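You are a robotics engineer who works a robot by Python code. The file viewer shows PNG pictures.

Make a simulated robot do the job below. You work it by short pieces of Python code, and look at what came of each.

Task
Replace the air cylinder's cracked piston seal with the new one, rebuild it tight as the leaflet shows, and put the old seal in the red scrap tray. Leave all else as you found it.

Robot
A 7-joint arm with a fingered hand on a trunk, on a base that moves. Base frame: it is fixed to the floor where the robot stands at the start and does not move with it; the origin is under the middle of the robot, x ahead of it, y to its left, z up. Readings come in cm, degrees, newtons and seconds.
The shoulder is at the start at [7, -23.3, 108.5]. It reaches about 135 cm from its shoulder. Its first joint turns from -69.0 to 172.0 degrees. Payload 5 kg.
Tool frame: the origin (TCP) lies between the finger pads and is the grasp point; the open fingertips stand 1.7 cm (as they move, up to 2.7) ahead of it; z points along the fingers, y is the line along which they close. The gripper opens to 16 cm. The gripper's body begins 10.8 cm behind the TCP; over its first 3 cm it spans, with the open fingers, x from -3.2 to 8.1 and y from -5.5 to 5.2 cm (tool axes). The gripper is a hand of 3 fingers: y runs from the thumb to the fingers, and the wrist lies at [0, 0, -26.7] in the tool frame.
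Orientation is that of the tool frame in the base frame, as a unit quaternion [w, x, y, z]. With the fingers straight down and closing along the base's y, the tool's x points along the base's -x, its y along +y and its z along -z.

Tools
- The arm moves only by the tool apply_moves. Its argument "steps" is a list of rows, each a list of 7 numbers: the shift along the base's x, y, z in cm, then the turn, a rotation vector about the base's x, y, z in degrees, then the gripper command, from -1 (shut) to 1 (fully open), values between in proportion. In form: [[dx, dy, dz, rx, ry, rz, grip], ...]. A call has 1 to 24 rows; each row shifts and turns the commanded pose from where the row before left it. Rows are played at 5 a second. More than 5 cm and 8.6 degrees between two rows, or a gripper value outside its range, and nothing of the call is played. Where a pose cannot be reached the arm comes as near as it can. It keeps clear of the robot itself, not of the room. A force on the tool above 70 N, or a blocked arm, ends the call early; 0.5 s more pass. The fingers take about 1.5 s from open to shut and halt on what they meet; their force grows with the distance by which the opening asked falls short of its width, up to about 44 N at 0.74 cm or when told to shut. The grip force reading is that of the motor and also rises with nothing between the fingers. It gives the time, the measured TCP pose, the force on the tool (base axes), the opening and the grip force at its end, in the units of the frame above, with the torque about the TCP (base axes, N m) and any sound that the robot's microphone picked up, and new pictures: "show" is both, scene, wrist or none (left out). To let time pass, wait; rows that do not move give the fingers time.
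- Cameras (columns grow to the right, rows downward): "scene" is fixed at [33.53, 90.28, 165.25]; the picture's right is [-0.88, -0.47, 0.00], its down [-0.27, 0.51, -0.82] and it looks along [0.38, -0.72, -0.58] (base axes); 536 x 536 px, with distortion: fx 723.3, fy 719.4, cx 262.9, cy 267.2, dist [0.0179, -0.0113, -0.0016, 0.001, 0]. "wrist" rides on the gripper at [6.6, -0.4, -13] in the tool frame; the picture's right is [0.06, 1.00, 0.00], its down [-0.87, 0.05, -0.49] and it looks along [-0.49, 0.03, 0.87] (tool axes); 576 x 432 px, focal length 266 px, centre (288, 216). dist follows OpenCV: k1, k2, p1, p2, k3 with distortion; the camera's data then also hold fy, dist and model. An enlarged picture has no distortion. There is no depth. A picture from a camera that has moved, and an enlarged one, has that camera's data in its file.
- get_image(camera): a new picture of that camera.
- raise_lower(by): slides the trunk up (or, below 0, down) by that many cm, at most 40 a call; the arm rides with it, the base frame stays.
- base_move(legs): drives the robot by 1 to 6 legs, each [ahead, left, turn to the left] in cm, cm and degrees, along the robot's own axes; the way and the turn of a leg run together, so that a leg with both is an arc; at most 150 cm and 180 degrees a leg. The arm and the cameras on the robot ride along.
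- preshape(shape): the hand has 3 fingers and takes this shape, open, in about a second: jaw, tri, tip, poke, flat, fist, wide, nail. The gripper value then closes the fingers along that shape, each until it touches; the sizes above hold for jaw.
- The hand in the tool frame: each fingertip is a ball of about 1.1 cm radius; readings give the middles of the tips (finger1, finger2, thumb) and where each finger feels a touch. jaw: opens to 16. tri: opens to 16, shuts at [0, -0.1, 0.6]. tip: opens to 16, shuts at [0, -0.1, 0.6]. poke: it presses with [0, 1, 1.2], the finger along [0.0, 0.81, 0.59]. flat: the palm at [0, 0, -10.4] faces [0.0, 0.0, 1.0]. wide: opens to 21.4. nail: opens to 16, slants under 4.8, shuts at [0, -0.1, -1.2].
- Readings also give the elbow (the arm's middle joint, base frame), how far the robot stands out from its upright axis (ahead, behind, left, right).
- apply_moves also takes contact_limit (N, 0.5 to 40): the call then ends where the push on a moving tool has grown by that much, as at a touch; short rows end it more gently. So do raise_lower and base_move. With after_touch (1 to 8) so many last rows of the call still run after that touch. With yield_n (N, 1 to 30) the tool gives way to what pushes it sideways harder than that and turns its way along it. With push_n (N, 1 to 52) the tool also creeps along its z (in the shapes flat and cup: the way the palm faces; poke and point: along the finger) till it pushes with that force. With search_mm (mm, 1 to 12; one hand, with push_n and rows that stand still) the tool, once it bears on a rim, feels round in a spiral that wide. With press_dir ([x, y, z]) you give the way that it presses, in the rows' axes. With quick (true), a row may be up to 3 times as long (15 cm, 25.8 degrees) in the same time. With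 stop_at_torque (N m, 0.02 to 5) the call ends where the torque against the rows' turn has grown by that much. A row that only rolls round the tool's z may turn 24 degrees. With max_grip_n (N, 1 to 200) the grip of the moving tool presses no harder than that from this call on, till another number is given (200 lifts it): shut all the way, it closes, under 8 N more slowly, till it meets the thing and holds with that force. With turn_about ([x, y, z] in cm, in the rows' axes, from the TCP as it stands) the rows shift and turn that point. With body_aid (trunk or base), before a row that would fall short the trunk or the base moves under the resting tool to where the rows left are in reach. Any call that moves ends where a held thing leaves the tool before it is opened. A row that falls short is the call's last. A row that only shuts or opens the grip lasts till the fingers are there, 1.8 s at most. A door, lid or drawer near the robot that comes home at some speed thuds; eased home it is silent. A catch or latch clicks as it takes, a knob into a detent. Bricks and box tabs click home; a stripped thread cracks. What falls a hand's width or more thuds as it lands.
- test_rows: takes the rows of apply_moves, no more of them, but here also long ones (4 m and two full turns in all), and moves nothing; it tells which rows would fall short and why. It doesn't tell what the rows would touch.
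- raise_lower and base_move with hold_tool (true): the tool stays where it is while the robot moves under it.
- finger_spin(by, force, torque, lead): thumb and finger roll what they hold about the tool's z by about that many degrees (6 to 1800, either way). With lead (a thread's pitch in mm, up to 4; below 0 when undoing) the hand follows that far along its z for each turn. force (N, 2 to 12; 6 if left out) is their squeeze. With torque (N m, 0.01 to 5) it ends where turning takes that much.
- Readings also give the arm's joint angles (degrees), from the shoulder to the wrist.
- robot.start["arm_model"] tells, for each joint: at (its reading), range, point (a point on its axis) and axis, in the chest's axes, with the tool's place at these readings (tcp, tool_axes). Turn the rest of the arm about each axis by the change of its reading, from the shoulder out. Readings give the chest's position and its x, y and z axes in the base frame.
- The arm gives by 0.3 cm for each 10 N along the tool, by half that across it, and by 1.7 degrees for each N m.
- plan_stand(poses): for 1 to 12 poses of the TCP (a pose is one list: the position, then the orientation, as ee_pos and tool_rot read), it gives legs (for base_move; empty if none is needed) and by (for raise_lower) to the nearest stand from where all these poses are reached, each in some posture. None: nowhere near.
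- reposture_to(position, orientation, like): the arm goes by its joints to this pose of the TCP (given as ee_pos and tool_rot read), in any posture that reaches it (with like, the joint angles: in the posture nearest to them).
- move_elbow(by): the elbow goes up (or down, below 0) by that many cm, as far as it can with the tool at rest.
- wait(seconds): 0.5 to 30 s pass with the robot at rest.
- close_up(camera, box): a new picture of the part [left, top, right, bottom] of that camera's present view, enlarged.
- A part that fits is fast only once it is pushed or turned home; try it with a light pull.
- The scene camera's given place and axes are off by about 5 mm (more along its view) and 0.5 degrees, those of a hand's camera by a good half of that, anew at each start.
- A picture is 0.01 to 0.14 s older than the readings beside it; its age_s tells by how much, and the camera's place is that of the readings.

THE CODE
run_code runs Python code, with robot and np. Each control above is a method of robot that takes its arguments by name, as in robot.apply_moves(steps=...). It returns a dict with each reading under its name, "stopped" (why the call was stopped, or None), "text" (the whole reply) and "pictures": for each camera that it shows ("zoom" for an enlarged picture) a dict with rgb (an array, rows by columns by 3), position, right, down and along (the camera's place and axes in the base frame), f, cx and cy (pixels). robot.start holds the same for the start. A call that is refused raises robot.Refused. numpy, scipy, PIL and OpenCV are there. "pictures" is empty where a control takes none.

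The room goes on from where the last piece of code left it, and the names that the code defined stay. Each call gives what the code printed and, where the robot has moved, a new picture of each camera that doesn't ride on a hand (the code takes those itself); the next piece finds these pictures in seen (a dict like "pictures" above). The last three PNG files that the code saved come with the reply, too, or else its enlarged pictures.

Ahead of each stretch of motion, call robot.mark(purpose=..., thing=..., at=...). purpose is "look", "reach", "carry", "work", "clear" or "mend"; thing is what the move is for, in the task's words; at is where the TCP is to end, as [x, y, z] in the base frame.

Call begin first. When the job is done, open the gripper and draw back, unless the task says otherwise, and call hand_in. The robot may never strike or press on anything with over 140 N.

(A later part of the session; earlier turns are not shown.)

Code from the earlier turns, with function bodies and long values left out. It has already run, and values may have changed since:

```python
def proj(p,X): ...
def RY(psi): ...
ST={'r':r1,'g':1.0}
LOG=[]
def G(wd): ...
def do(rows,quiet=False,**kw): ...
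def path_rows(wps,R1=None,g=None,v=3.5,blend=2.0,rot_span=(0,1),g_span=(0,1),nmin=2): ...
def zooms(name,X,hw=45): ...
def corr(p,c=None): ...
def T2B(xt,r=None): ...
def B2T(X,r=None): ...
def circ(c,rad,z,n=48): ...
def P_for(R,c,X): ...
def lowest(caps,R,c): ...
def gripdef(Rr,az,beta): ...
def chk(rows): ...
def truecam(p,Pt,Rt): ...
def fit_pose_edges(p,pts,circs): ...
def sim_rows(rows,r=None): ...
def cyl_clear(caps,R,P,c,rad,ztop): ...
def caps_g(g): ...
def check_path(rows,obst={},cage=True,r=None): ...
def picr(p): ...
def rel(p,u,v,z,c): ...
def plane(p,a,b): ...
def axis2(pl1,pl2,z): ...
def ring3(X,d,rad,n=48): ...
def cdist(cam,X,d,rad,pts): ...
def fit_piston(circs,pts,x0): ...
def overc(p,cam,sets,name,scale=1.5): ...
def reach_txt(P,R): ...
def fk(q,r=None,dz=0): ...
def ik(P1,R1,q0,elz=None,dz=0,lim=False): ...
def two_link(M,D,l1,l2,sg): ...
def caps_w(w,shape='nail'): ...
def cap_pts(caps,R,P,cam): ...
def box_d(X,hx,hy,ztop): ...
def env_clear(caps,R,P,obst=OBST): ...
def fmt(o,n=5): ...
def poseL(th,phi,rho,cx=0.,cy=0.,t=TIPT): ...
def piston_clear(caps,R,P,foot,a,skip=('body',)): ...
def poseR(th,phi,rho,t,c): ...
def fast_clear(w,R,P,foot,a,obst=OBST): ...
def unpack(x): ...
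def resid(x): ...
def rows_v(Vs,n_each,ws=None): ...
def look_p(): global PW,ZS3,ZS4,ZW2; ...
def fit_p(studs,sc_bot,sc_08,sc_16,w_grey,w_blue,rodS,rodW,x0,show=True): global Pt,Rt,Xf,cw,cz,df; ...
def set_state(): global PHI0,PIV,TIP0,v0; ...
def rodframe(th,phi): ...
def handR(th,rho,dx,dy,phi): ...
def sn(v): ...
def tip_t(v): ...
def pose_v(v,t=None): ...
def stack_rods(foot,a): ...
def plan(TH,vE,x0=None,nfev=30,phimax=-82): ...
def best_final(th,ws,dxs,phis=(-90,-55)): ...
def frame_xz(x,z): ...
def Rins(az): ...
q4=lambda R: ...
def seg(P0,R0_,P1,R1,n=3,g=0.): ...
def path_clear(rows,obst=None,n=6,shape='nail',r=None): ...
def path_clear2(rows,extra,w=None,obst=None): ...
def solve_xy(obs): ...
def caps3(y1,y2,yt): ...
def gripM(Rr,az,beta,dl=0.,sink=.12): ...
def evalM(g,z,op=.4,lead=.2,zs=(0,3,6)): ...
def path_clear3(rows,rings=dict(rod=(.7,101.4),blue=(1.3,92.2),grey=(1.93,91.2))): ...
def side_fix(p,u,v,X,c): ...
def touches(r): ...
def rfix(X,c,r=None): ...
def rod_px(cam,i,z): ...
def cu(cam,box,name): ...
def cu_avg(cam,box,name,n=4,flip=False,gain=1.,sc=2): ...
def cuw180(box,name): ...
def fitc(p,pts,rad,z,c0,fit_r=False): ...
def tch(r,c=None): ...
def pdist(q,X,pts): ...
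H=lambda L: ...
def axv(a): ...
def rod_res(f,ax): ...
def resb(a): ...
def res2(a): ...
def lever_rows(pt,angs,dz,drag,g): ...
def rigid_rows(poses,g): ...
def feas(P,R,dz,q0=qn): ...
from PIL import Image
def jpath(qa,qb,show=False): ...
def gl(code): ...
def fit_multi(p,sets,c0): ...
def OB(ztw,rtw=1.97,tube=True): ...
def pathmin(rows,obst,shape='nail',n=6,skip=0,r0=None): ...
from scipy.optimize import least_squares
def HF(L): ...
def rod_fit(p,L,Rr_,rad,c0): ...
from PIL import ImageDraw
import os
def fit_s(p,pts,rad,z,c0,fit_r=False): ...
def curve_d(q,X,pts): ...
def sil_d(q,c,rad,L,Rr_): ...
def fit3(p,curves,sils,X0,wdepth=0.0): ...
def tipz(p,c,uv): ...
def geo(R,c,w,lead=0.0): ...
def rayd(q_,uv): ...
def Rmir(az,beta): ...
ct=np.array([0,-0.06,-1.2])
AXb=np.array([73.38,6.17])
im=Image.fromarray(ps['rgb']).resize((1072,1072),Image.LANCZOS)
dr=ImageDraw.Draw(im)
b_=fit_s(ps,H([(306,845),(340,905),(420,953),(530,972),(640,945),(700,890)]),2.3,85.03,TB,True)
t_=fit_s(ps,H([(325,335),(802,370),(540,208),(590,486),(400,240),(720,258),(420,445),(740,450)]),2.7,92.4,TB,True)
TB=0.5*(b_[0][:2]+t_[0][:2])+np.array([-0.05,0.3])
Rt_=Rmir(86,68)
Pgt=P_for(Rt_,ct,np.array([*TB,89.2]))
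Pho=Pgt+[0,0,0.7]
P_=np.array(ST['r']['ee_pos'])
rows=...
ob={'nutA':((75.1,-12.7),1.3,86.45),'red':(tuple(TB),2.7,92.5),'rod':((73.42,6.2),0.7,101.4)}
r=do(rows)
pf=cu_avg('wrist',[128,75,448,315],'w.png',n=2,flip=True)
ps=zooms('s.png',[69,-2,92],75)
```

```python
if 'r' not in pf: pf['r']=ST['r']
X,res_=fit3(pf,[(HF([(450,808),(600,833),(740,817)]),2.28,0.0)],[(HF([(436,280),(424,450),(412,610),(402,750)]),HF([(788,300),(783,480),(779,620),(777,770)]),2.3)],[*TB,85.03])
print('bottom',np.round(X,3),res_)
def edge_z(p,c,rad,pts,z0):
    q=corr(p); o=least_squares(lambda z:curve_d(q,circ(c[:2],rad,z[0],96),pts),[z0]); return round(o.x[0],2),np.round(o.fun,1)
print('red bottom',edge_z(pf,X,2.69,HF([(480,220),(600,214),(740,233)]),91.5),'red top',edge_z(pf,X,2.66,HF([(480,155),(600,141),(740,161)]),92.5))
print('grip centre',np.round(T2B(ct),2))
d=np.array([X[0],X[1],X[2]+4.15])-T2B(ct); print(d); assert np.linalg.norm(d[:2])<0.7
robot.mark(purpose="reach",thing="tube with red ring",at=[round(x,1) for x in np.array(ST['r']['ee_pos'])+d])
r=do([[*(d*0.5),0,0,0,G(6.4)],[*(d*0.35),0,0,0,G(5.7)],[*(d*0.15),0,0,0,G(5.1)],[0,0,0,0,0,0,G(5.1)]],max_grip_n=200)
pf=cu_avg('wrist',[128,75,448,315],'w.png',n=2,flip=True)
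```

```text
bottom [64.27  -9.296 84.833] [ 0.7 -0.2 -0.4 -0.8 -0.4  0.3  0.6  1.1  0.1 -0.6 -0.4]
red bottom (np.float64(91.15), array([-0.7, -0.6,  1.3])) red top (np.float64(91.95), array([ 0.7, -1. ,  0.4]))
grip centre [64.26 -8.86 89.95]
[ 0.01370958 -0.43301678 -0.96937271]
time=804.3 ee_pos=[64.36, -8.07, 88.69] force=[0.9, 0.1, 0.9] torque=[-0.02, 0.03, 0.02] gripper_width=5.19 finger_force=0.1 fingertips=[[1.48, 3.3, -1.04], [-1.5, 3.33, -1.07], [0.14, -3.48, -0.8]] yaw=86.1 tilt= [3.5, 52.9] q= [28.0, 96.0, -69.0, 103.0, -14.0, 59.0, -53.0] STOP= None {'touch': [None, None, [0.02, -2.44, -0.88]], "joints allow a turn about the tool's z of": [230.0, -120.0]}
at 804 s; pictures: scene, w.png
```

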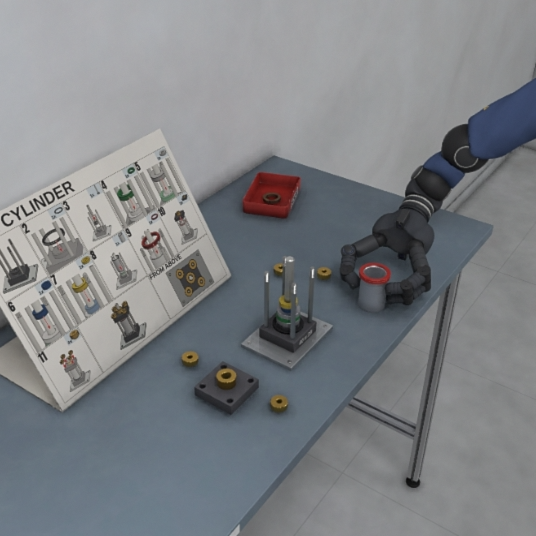

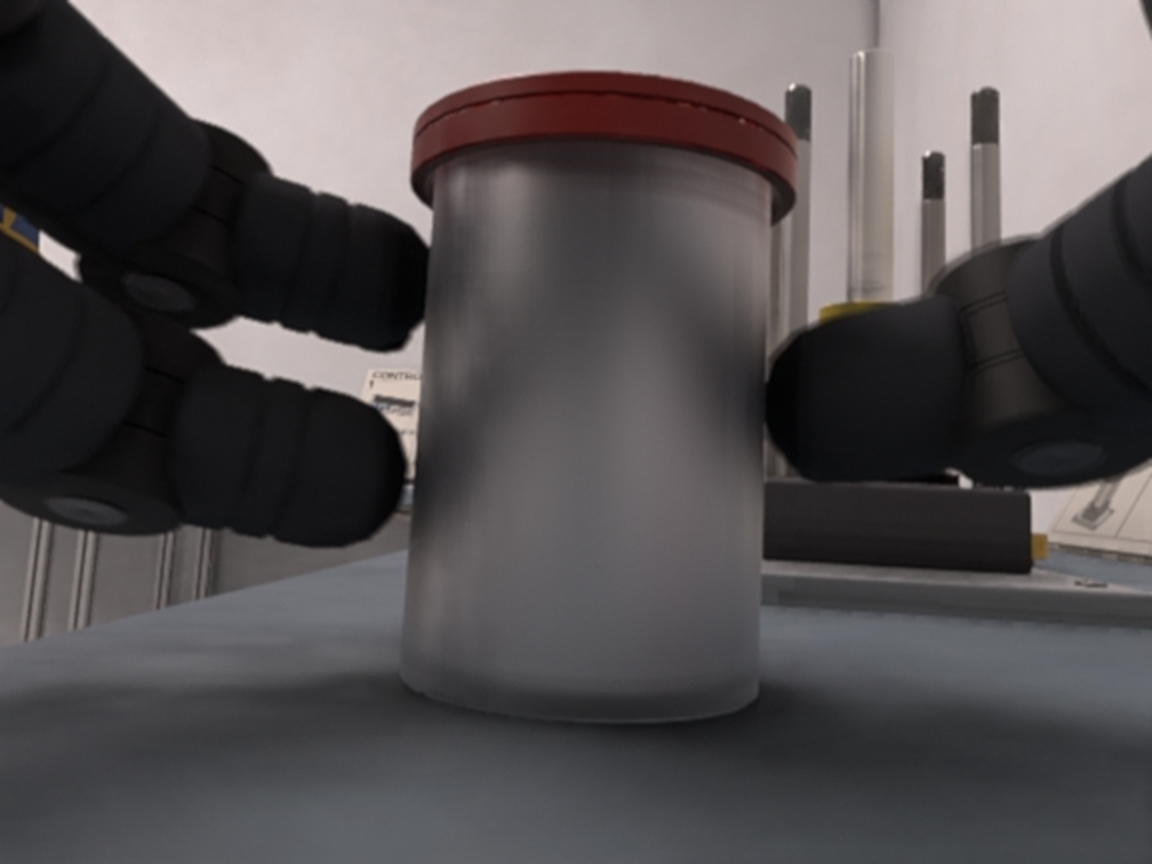

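```python
gT=G(3.3)
r=do([[0.04,0,0,0,0,0,G(4.6)],[0,0,0,0,0,0,gT]],max_grip_n=6.0); TGR=r
pf0=cu_avg('wrist',[128,75,448,315],'w0.png',n=2,flip=True)
robot.mark(purpose="carry",thing="tube with red ring",at=[73.45,7.3,91.8])
r=do([[0,0,0.3,0,0,0,gT],[0,0,0.7,0,0,0,gT],[0,0,1.0,0,0,0,gT]])
pf=cu_avg('wrist',[128,75,448,315],'w.png',n=2,flip=True)
```

```text
time=805.6 ee_pos=[64.4, -8.07, 88.64] force=[-1.4, 1.0, -1.1] torque=[0.02, -0.01, 0.0] gripper_width=4.08 finger_force=6.0 fingertips=[[1.45, 3.08, -1.05], [-1.48, 3.1, -1.1], [-0.05, -3.42, -1.28]] yaw=86.3 tilt= [3.3, 53.0] q= [28.0, 96.0, -69.0, 103.0, -14.0, 59.0, -53.0] STOP= None {'touch': [[1.38, 2.23, -0.95], [-1.48, 2.17, -1.22], [0.05, -2.41, -1.16]], "joints allow a turn about the tool's z of": [230.0, -120.0]}
time=806.6 ee_pos=[64.37, -8.09, 90.61] force=[-0.9, 0.6, -0.9] torque=[0.02, 0.01, 0.02] gripper_width=4.04 finger_force=5.9 fingertips=[[1.45, 3.08, -1.05], [-1.48, 3.1, -1.1], [-0.05, -3.42, -1.28]] yaw=86.1 tilt= [3.6, 53.0] q= [28.0, 98.0, -68.0, 104.0, -14.0, 59.0, -51.0] STOP= None {'touch': [[1.39, 2.09, -1.03], [-1.48, 2.19, -1.29], [-0.01, -2.42, -1.41]], "joints allow a turn about the tool's z of": [230.0, -120.0]}
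at 807 s; pictures: scene, w0.png, w.png
```

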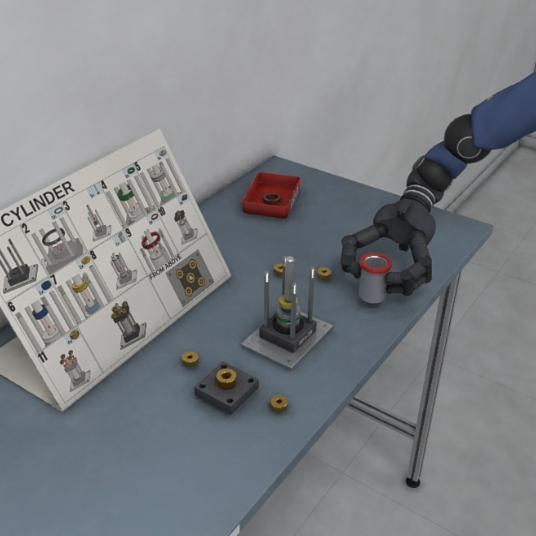

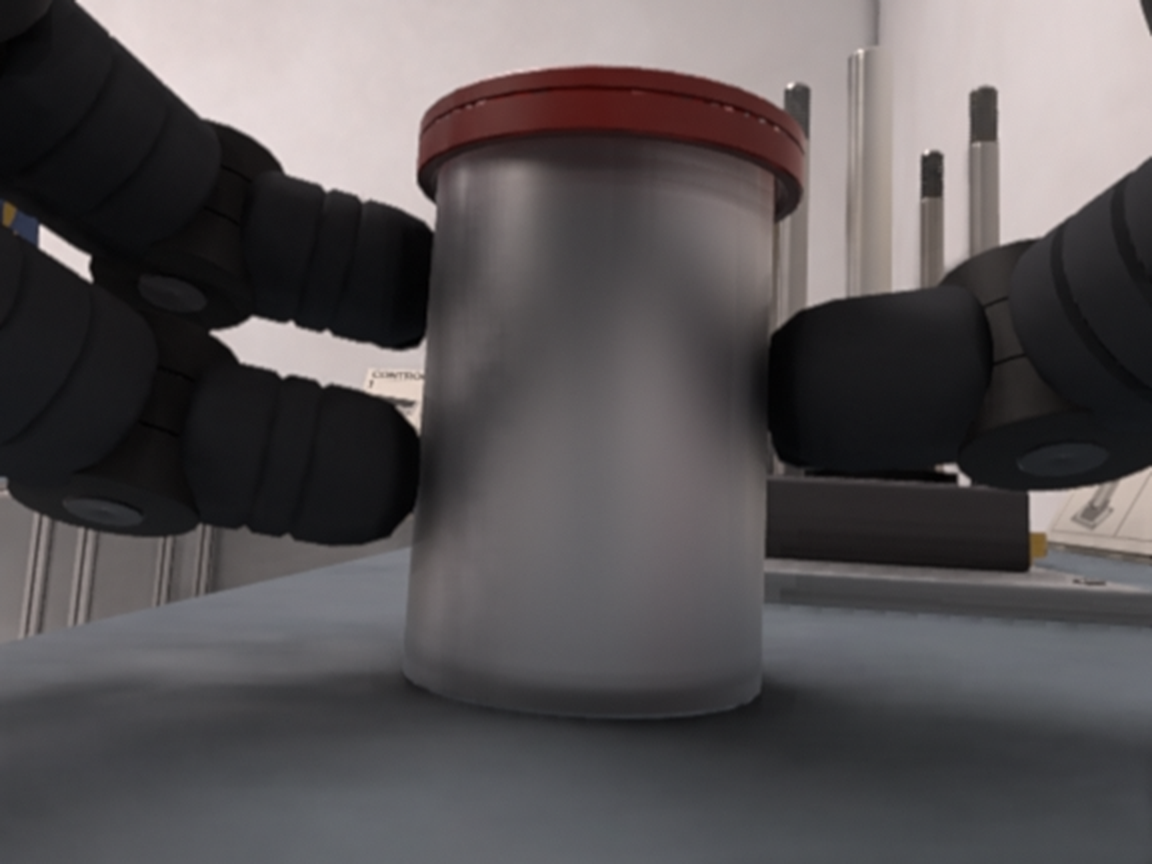

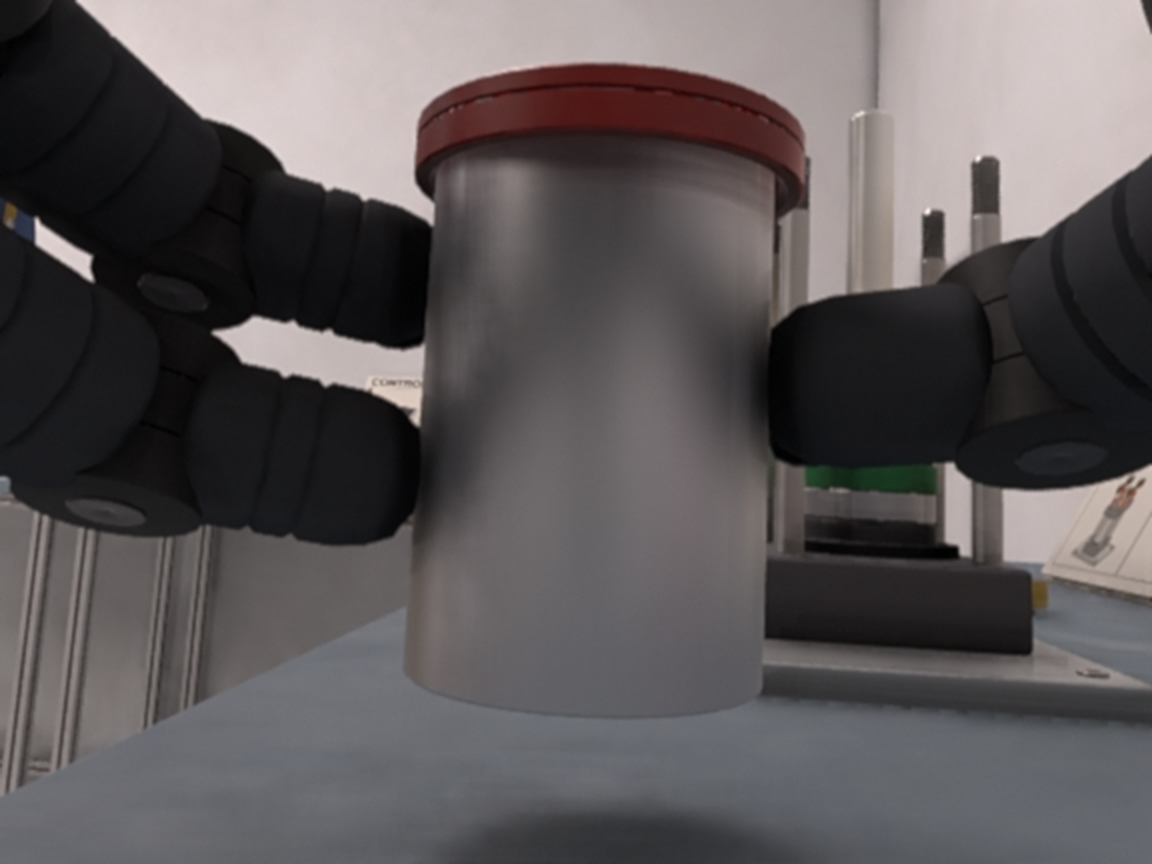

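```python
if 'r' not in pf: pf['r']=ST['r']
X,res_=fit3(pf,[(HF([(450,699),(600,717),(730,708)]),2.28,0.0)],[(HF([(432,220),(422,400),(412,540),(405,660)]),HF([(775,230),(771,320),(766,560),(763,680)]),2.3)],[*TB,87.0])
print('bottom',np.round(X,3),res_); cTb=B2T(X); print('tool',np.round(cTb,2),'axis at grip',np.round(B2T(X+[0,0,4.15]),2))
ctt=0.5*(B2T(X+[0,0,4.15])+np.array([0,-0.12,-1.2])); ctt[0]=B2T(X+[0,0,4.15])[0]
Pseat=P_for(Rt_,ctt,np.array([*AXb,88.1+4.15])); print(Pseat)
rows=path_rows([np.array([66.0,-5.0,103.0]),np.array([70.5,2.2,107.0]),np.array([Pseat[0],Pseat[1],107.0]),np.array([Pseat[0],Pseat[1],103.6])],R1=Rt_,g=gT,v=2.2,blend=1.5)
A=np.array(rows); print(np.round(np.array(ST['r']['ee_pos'])+np.cumsum(A[:,:3],0),1)[6:])
print(len(rows),chk(rows))
```

```text
bottom [64.265 -9.532 87.067] [ 0.5 -0.2 -0.2  0.6 -0.3  0.  -0.4  1.  -0.1 -0.3 -0.6]
tool [ 3.83  0.   -0.01] axis at grip [-0.02  0.01 -1.57]
[73.41346721  7.44626423 91.71287545]
[[ 65.7  -5.6 100.5]
 [ 66.   -5.1 102.4]
 [ 66.8  -3.7 103.7]
 [ 67.8  -2.1 104.6]
 [ 68.8  -0.5 105.5]
 [ 69.8   1.1 106.4]
 [ 70.8   2.7 106.9]
 [ 71.7   4.3 107. ]
 [ 72.5   5.8 107. ]
 [ 73.2   7.1 106.7]
 [ 73.4   7.4 105.5]
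 [ 73.4   7.4 104.4]
 [ 73.4   7.4 103.6]]
19 True
at 807 s; pictures: scene
```

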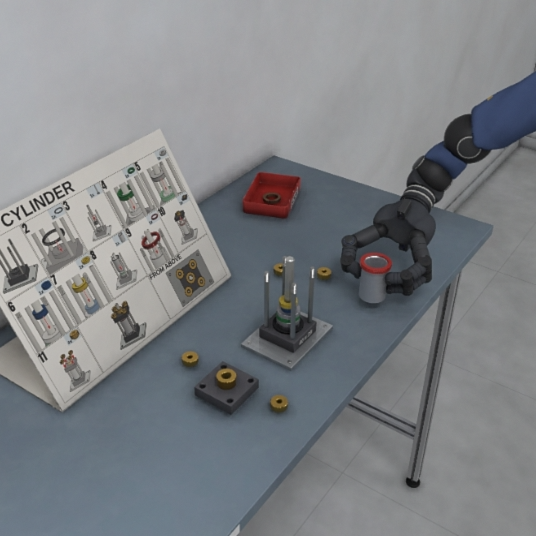

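```python
robot.mark(purpose="carry",thing="tube with red ring",at=[73.4,7.4,91.7])
r=do(rows)
P_=np.array(r['ee_pos']); e_=np.array([Pseat[0],Pseat[1]])-P_[:2]; print(e_)
dz_=(95.45-P_[2])
r=do([[e_[0]*0.5,e_[1]*0.5,dz_/4,0,0,0,gT]]+[[0,0,dz_/4,0,0,0,gT]]*3,contact_limit=3.0)
pf=cu_avg('wrist',[148,60,428,270],'w.png',n=3,flip=True)
ps=zooms('s0.png',[73.4,6.2,94],42); os.remove('s0.png')
Image.fromarray(ps['rgb']).resize((1072,1072),Image.LANCZOS).save('s.png')
```

```text
time=810.7 ee_pos=[73.38, 7.47, 103.49] force=[-0.1, -0.3, -0.8] torque=[0.02, 0.03, 0.02] gripper_width=4.04 finger_force=6.6 fingertips=[[1.45, 3.08, -1.05], [-1.48, 3.1, -1.1], [-0.05, -3.42, -1.28]] yaw=85.9 tilt= [3.7, 53.0] q= [38.0, 91.0, -55.0, 114.0, -25.0, 46.0, -36.0] STOP= None {'touch': [[1.48, 2.21, -1.01], [-1.37, 2.22, -1.32], [0.03, -2.38, -1.41]], "joints allow a turn about the tool's z of": [200.0, -130.0]}
[ 0.03346721 -0.02373577]
time=814.2 ee_pos=[73.33, 7.35, 95.44] force=[0.2, 0.9, -0.9] torque=[0.05, 0.02, 0.06] gripper_width=4.04 finger_force=5.8 fingertips=[[1.45, 3.08, -1.05], [-1.48, 3.1, -1.1], [-0.05, -3.42, -1.28]] yaw=85.8 tilt= [3.8, 53.0] q= [34.0, 87.0, -58.0, 111.0, -24.0, 45.0, -42.0] STOP= None {'touch': [[1.41, 2.24, -1.02], [-1.35, 2.21, -1.33], [0.07, -2.46, -1.38]], "joints allow a turn about the tool's z of": [210.0, -130.0]}
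at 814 s; pictures: scene, w.png, s.png
```

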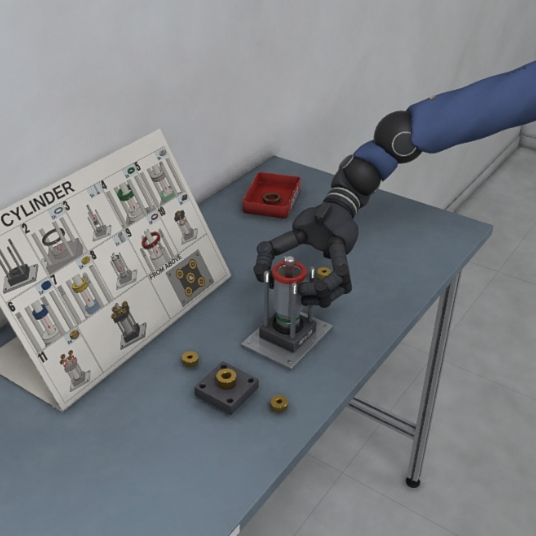

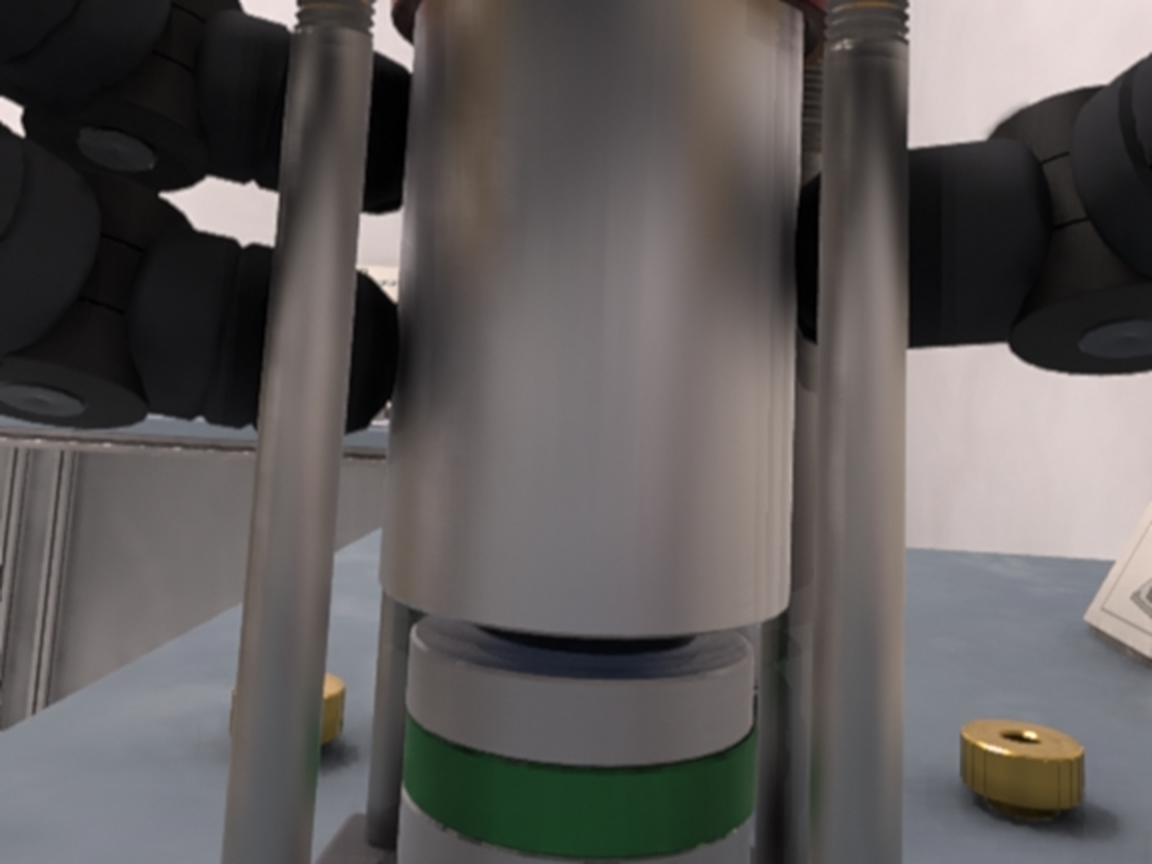

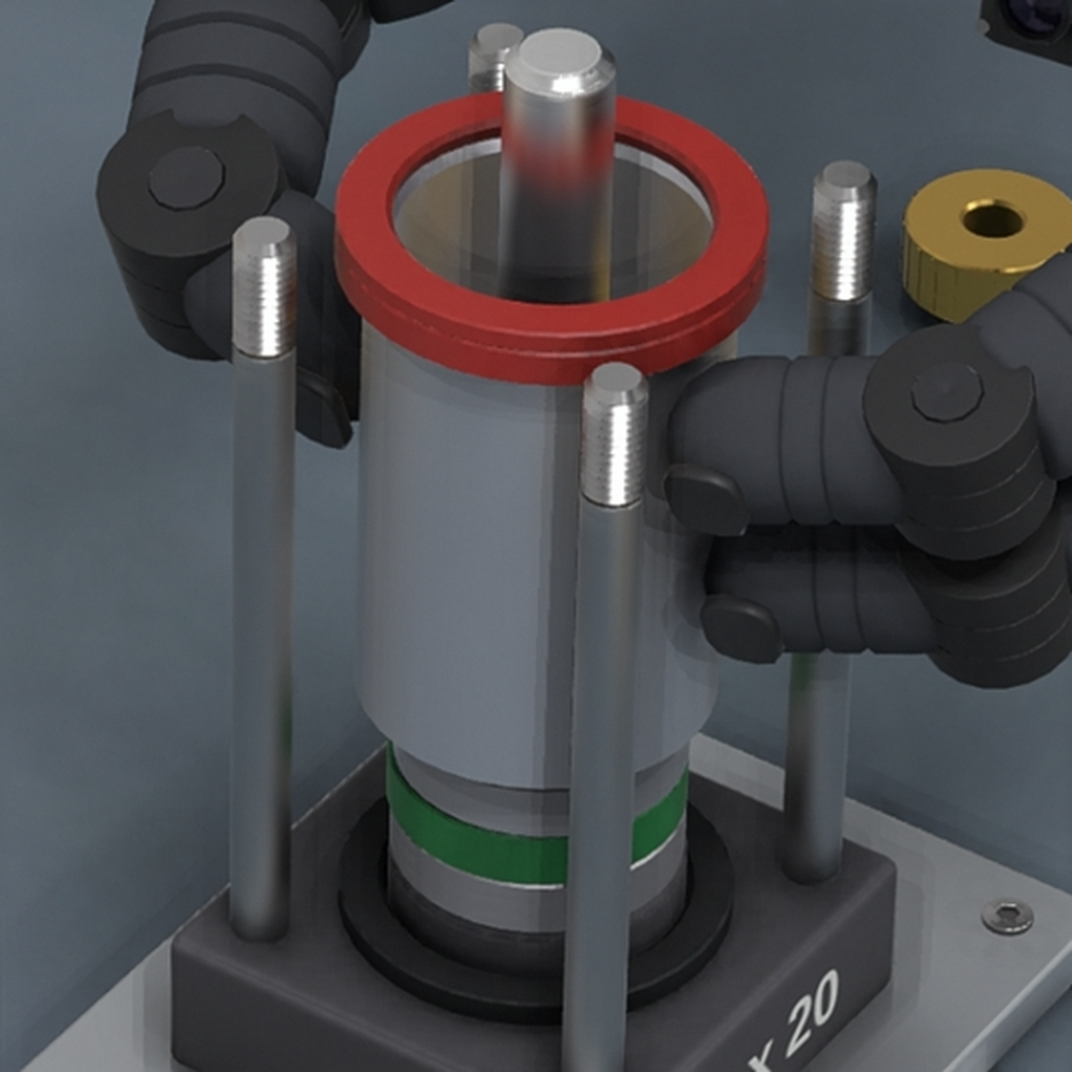

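```python
if 'r' not in pf: pf['r']=ST['r']
X,res_=fit3(pf,[(HF([(430,617),(590,637),(740,626)]),2.28,0.0)],[(HF([(388,470),(383,540),(380,580)]),HF([(793,450),(791,540),(790,595)]),2.3)],[*AXb,91.8])
print('tube bottom',np.round(X,3),res_)
Gy,res_=fit3(pf,[(HF([(450,663),(590,679),(720,673)]),1.925,-0.04),(HF([(450,745),(590,767),(720,754)]),1.92,-0.79)],[(HF([(409,660),(407,700)]),HF([(754,665),(753,715)]),1.925)],[*AXb,91.2])
print('grey top',np.round(Gy,3),res_)
print('green',rod_fit(pf,HF([(405,740),(404,775)]),HF([(756,745),(755,800)]),1.96,AXb))
print('tube upper',rod_fit(pf,HF([(414,50),(404,240)]),HF([(803,60),(801,150)]),2.3,AXb))
gap=X[2]-Gy[2]
print('gap',gap,'scene tube',fit_s(ps,H([(357,690),(719,690),(535,790),(420,760),(660,763),(470,782)]),2.29,91.2+gap,AXb),'scene green top',fit_s(ps,H([(386,755),(689,765),(535,837),(440,815),(650,812),(480,831)]),1.96,90.37,AXb))
print('scene red top',fit_s(ps,H([(335,215),(770,222),(545,337),(400,298),(700,300),(420,112),(690,119)]),2.68,91.2+gap+7.08,AXb),'tip',fit_s(ps,H([(505,68),(616,72),(560,98)]),0.7,101.17,AXb))
```

```text
tube bottom [73.405  5.998 91.843] [ 1.1  0.2 -1.4 -0.3 -0.1  0.1  0.3  0.1 -0. ]
grey top [73.398  5.918 91.386] [ 0.3 -2.5 -0.1  1.1 -0.   1.4 -0.4 -0.5 -0.5 -0.5]
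green (array([73.43677237,  6.13390044]), array([ 0.006, -0.006, -0.   ,  0.   ]))
tube upper (array([73.42848567,  5.88967516]), array([ 0.012, -0.012,  0.004, -0.004]))
gap 0.4573801136673694 scene tube (array([73.48,  6.04]), array([ 0.06,  0.05, -0.02, -0.01,  0.  ,  0.01])) scene green top (array([73.572,  5.777]), array([ 0.04,  0.03, -0.04,  0.01,  0.02,  0.01]))
scene red top (array([73.683,  5.576]), array([ 0.03,  0.06,  0.03,  0.01, -0.05, -0.01,  0.01])) tip (array([73.463,  5.867]), array([-0.01, -0.01,  0.  ]))
at 814 s; pictures: none, as the robot has not moved
```

```python
rows=[[0.0,-0.04,-0.2,-1.0,0,0,gT],[0,0,-0.25,0,0,0,gT],[0,0,-0.25,0,0,0,gT]]+[[0,0,-0.35,0,0,0,gT]]*7+[[0,0,-0.18,0,0,0,gT]]*4
r=do(rows,contact_limit=3.5)
pf=cu_avg('wrist',[148,60,428,270],'w.png',n=3,flip=True,gain=1.3)
ps=zooms('s0.png',[73.4,6.2,93],42); os.remove('s0.png')
Image.fromarray(ps['rgb']).resize((1072,1072),Image.LANCZOS).save('s.png')
```

```text
time=817.5 ee_pos=[73.26, 7.27, 92.13] force=[0.2, -0.7, -0.8] torque=[0.0, -0.03, -0.03] gripper_width=3.97 finger_force=6.0 fingertips=[[1.47, 2.88, -1.36], [-1.56, 2.93, -1.19], [-0.03, -3.2, -1.28]] yaw=85.6 tilt= [3.9, 52.5] q= [33.0, 86.0, -59.0, 109.0, -25.0, 43.0, -45.0] STOP= stopped in row 14: the force on the tool changed by as much as was asked; the commanded pose now lies on the row's line, as far along as the tool got {'touch': [[1.57, 2.11, -1.13], [-1.43, 2.18, -1.37], [0.26, -2.49, -1.13]], "joints allow a turn about the tool's z of": [220.0, -120.0], 'stopped in row 14': "the force on the tool changed by as much as was asked; the commanded pose now lies on the row's line, as far along as the tool got"}
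at 817 s; pictures: scene, w.png, s.png
```

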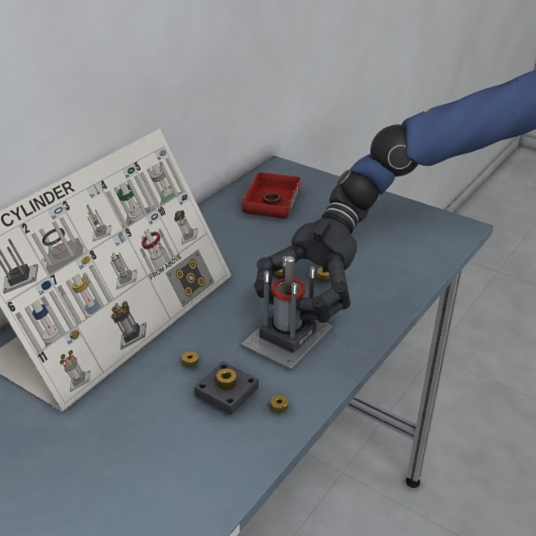

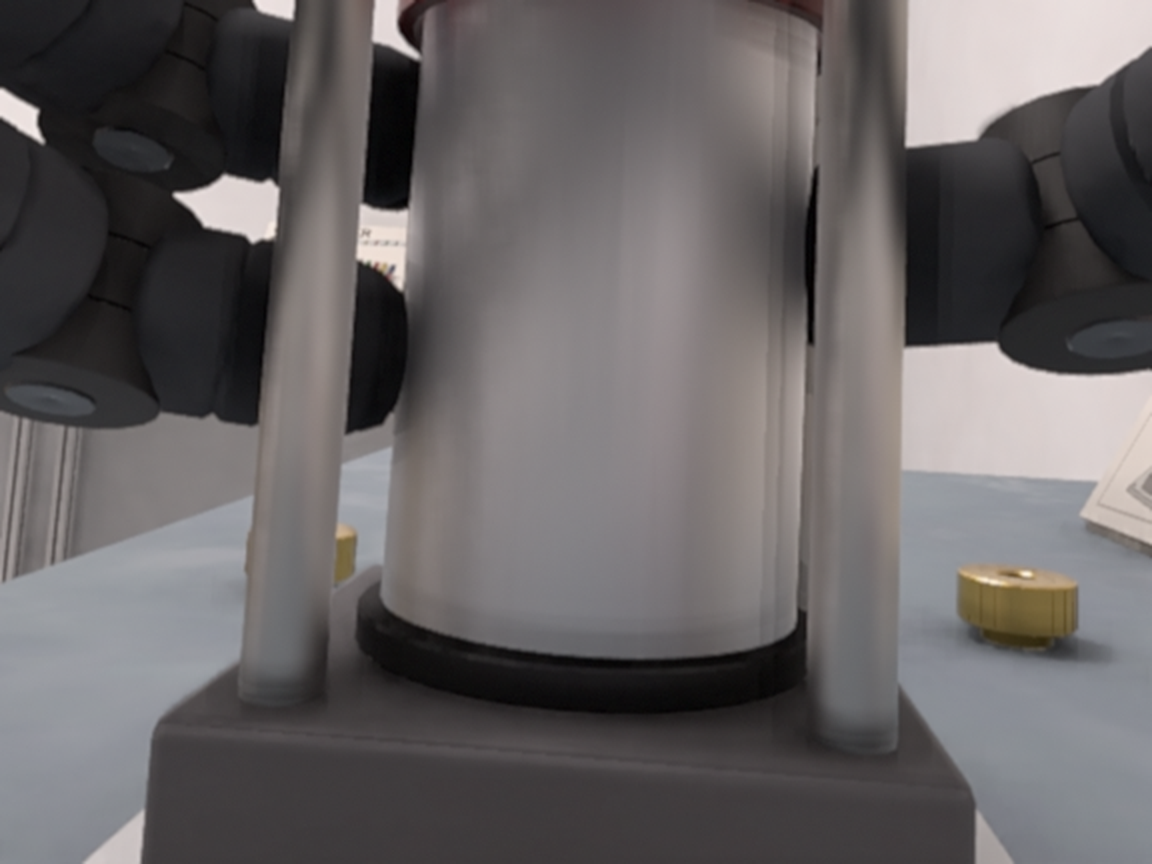

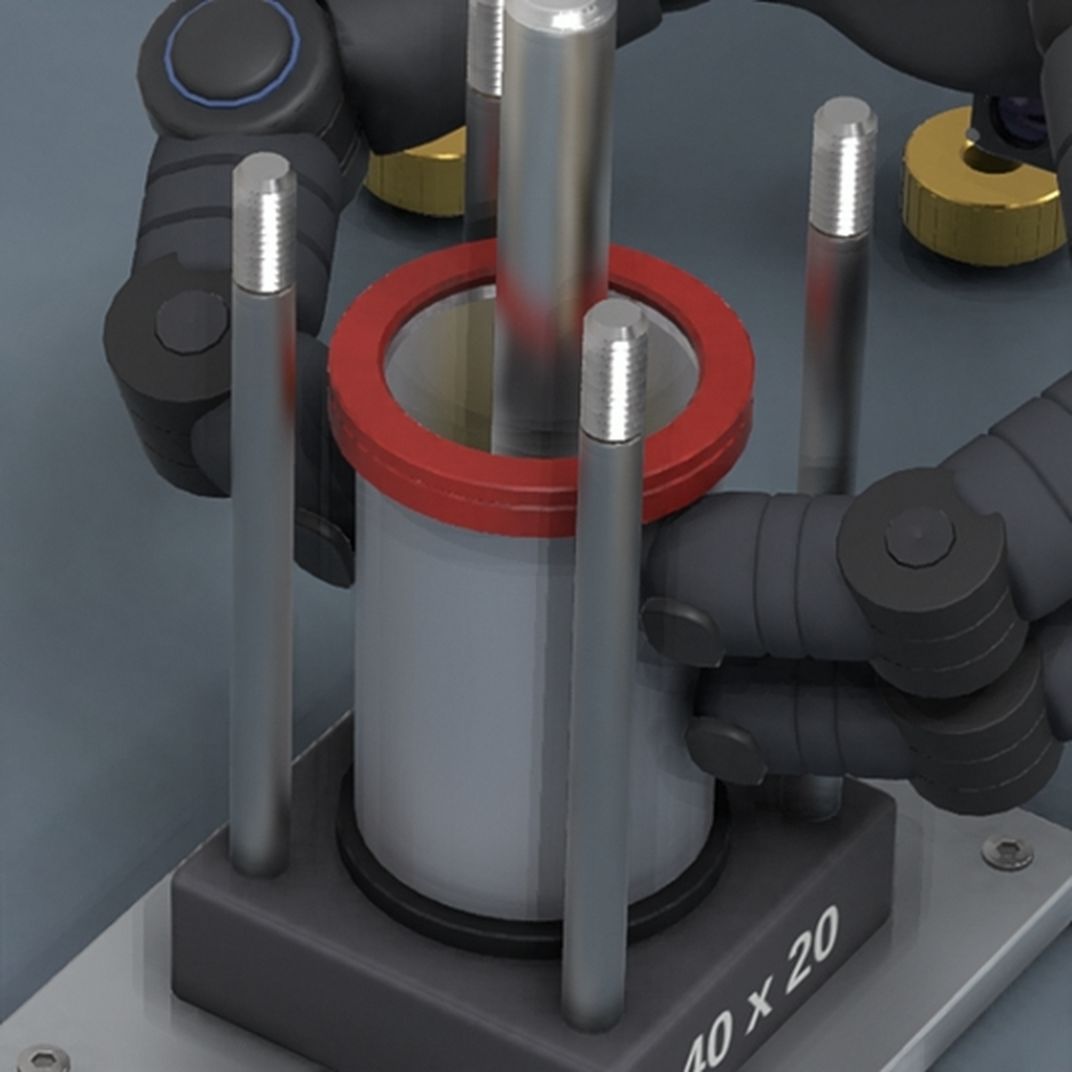

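```python
pf2=cu_avg('wrist',[228,75,348,165],'w.png',n=4,flip=True,gain=2.2)
ps2=zooms('s0.png',[73.4,6.2,88.3],22); os.remove('s0.png')
Image.fromarray(np.clip(ps2['rgb']*1.8,0,255).astype(np.uint8)).resize((1072,1072),Image.LANCZOS).save('s.png')
```

```text
at 817 s; pictures: w.png, s.png
```

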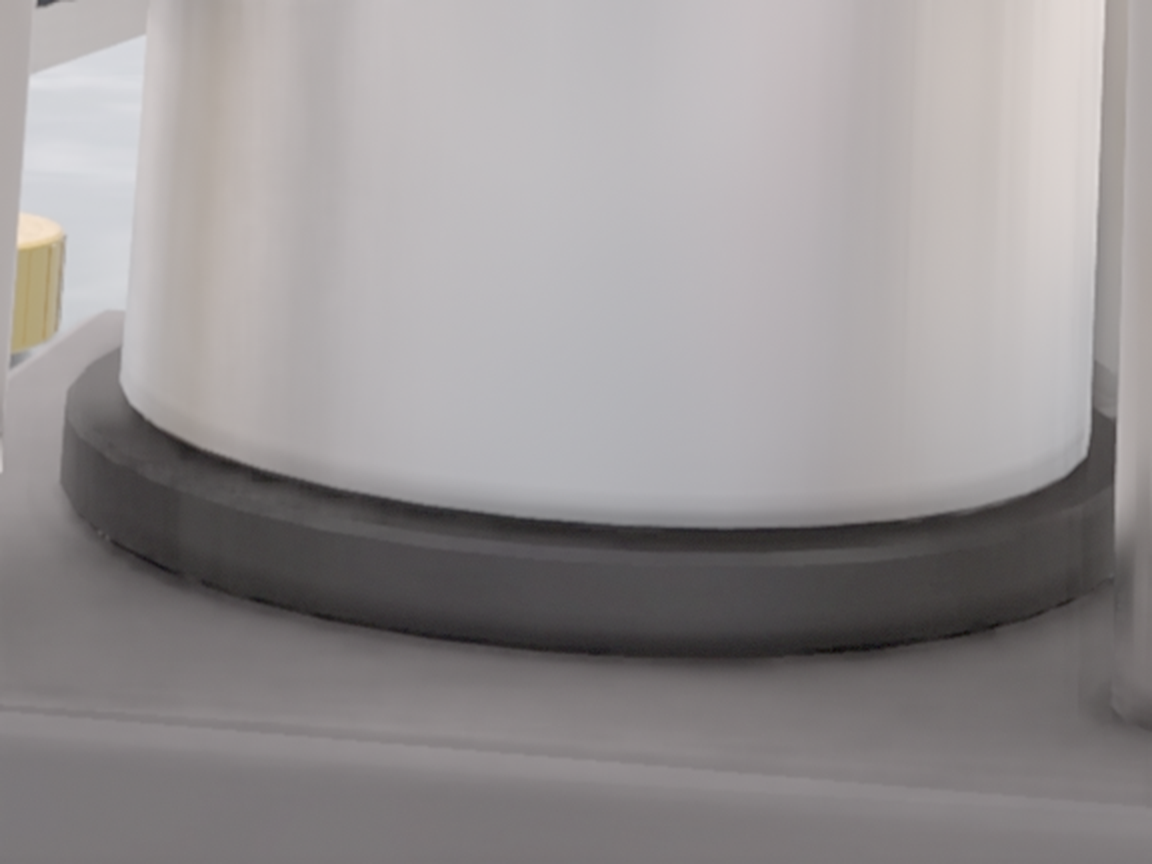

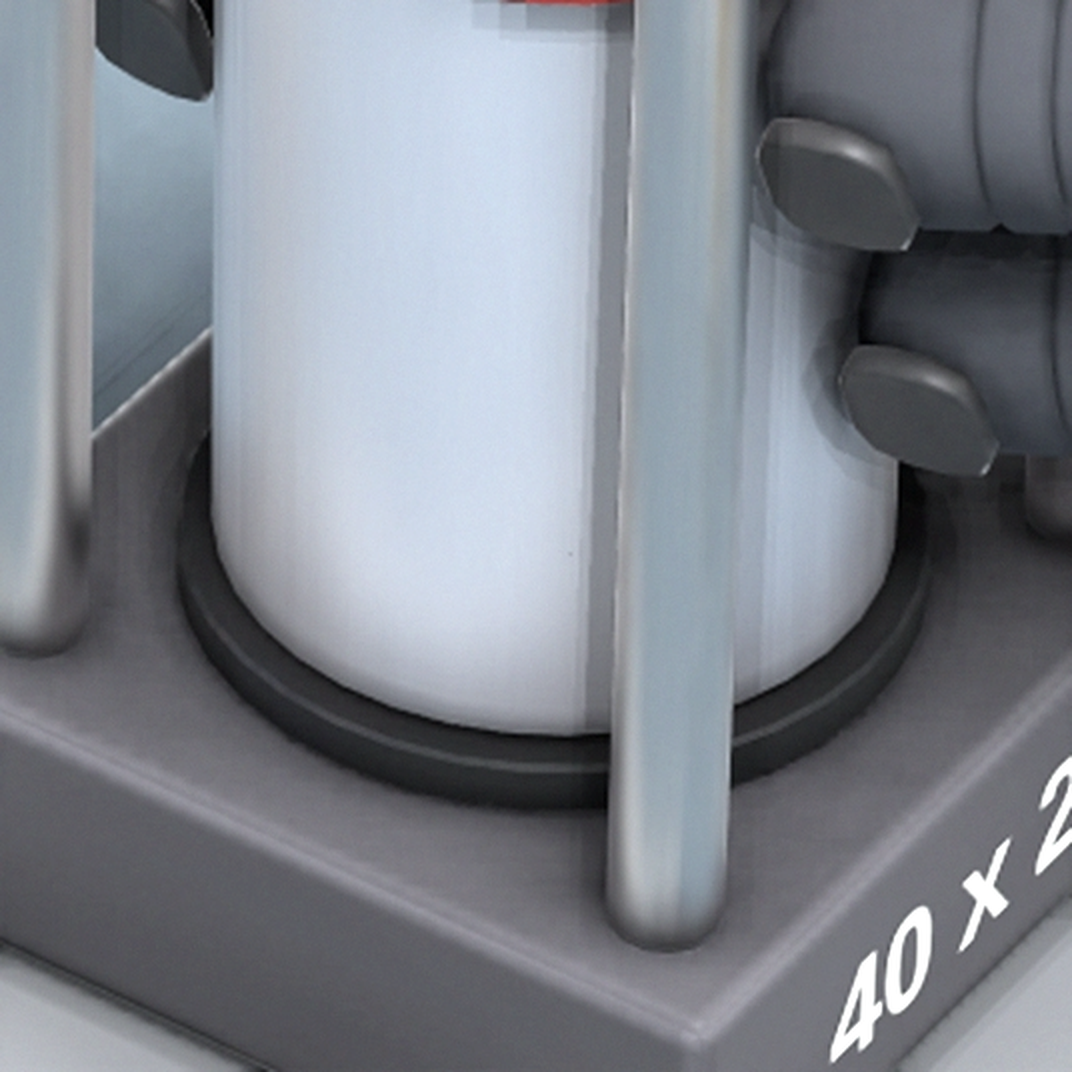

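```python
P_=np.array(ST['r']['ee_pos'])
op=[[0.03,0.03,0.0,0,0,0,G(4.6)],[0.03,0.03,0.0,0,0,0,G(5.5)],[0,0,0.1,0,0,0,G(6.3)],[0,0,0.3,0,0,0,G(6.3)]]
psiC=82.4; CAPC=np.array([75.72,22.42])
r0=dict(ST['r']); r0['ee_pos']=list(P_+[0.06,0.06,0.4]); ST_r=ST['r']; ST['r']=r0; g_=ST['g']; ST['g']=G(6.3)
def cap_rows():
    P1=np.array(ST['r']['ee_pos'])
    return path_rows([np.array([P1[0],P1[1],104.5]),np.array([74.3,12.5,106.0]),np.array([75.5,21.5,102.0]),np.array([*CAPC,95.5])],R1=RY(psiC),g=G(9),v=2.2,blend=1.8,rot_span=(0.33,0.86),g_span=(0.5,1))
rows=cap_rows(); ST['r']=ST_r; ST['g']=g_
ob={'red':((73.38,6.17),2.7,95.5),'rod':((73.42,6.2),0.7,101.4)}
print(len(rows),np.linalg.norm(np.array(rows)[:,3:6],axis=1).max()); print(pathmin(op+rows,ob,skip=3,n=7))
t=robot.test_rows(steps=[[*np.sum(np.array(op)[:,:3],0),0,0,0,G(6.3)]]+rows+[[0,0,-7.7,0,0,0,G(8)]]); print(t['text'][:400])
```

```text
20 8.180229363548301
red=0.51@3(td) C=0.54@3(td) B=0.76@3(f2d) A=1.99@3(f1d) block=2.36@3(f1d) D=2.42@3(td) rod=2.46@3(td)
every row is in reach
fingertips at the last pose, as now bent (base frame): [[72.8, 21.4, 89.1], [73.2, 24.3, 89.0], [79.1, 22.0, 89.1]]
at 817 s; pictures: scene
```

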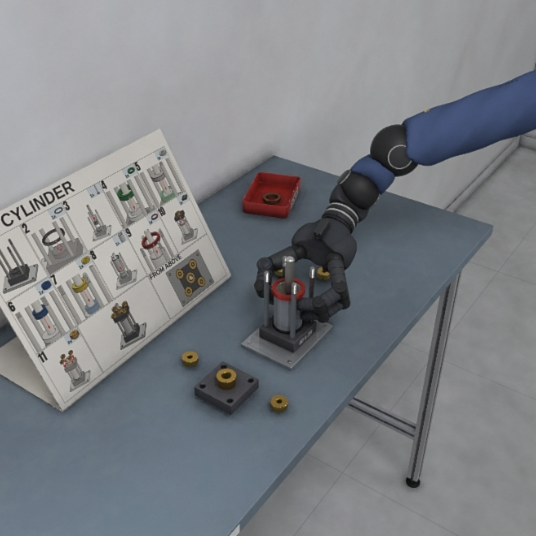

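```python
robot.mark(purpose="clear",thing="tube with red ring",at=[73.3,7.3,104])
r=do(op,max_grip_n=200,quiet=True)
robot.mark(purpose="reach",thing="cap",at=[75.7,22.4,87.8])
rows=cap_rows(); print(pathmin(rows,ob,n=5)); r=do(rows); print(r['elbow'])
r=robot.preshape(shape='tip'); ST['r']=r; ST['g']=1.0; LOG.append(r)
pf=cu_avg('wrist',[188,70,388,220],'w.png',n=2)
ps=zooms('s.png',[74,12,91],85)
```

```text
C=0.52@0(td) B=0.59@0(f2d) red=0.62@0(f1d) A=2.03@0(f1d) rod=2.62@0(td)
time=824.3 ee_pos=[75.84, 22.28, 95.49] force=[-0.5, 0.8, -0.6] torque=[0.02, 0.0, -0.03] gripper_width=8.81 finger_force=0.0 fingertips=[[1.44, 5.5, 0.51], [-1.47, 5.5, 0.59], [0.07, -5.62, 0.51]] yaw=82.7 tilt= [-0.1, 0.2] q= [108.0, 46.0, -115.0, 121.0, -74.0, 4.0, -2.0] STOP= None {"joints allow a turn about the tool's z of": [170.0, -170.0]}
[63.12, -16.74, 143.46]
at 825 s; pictures: scene, w.png, s.png
```

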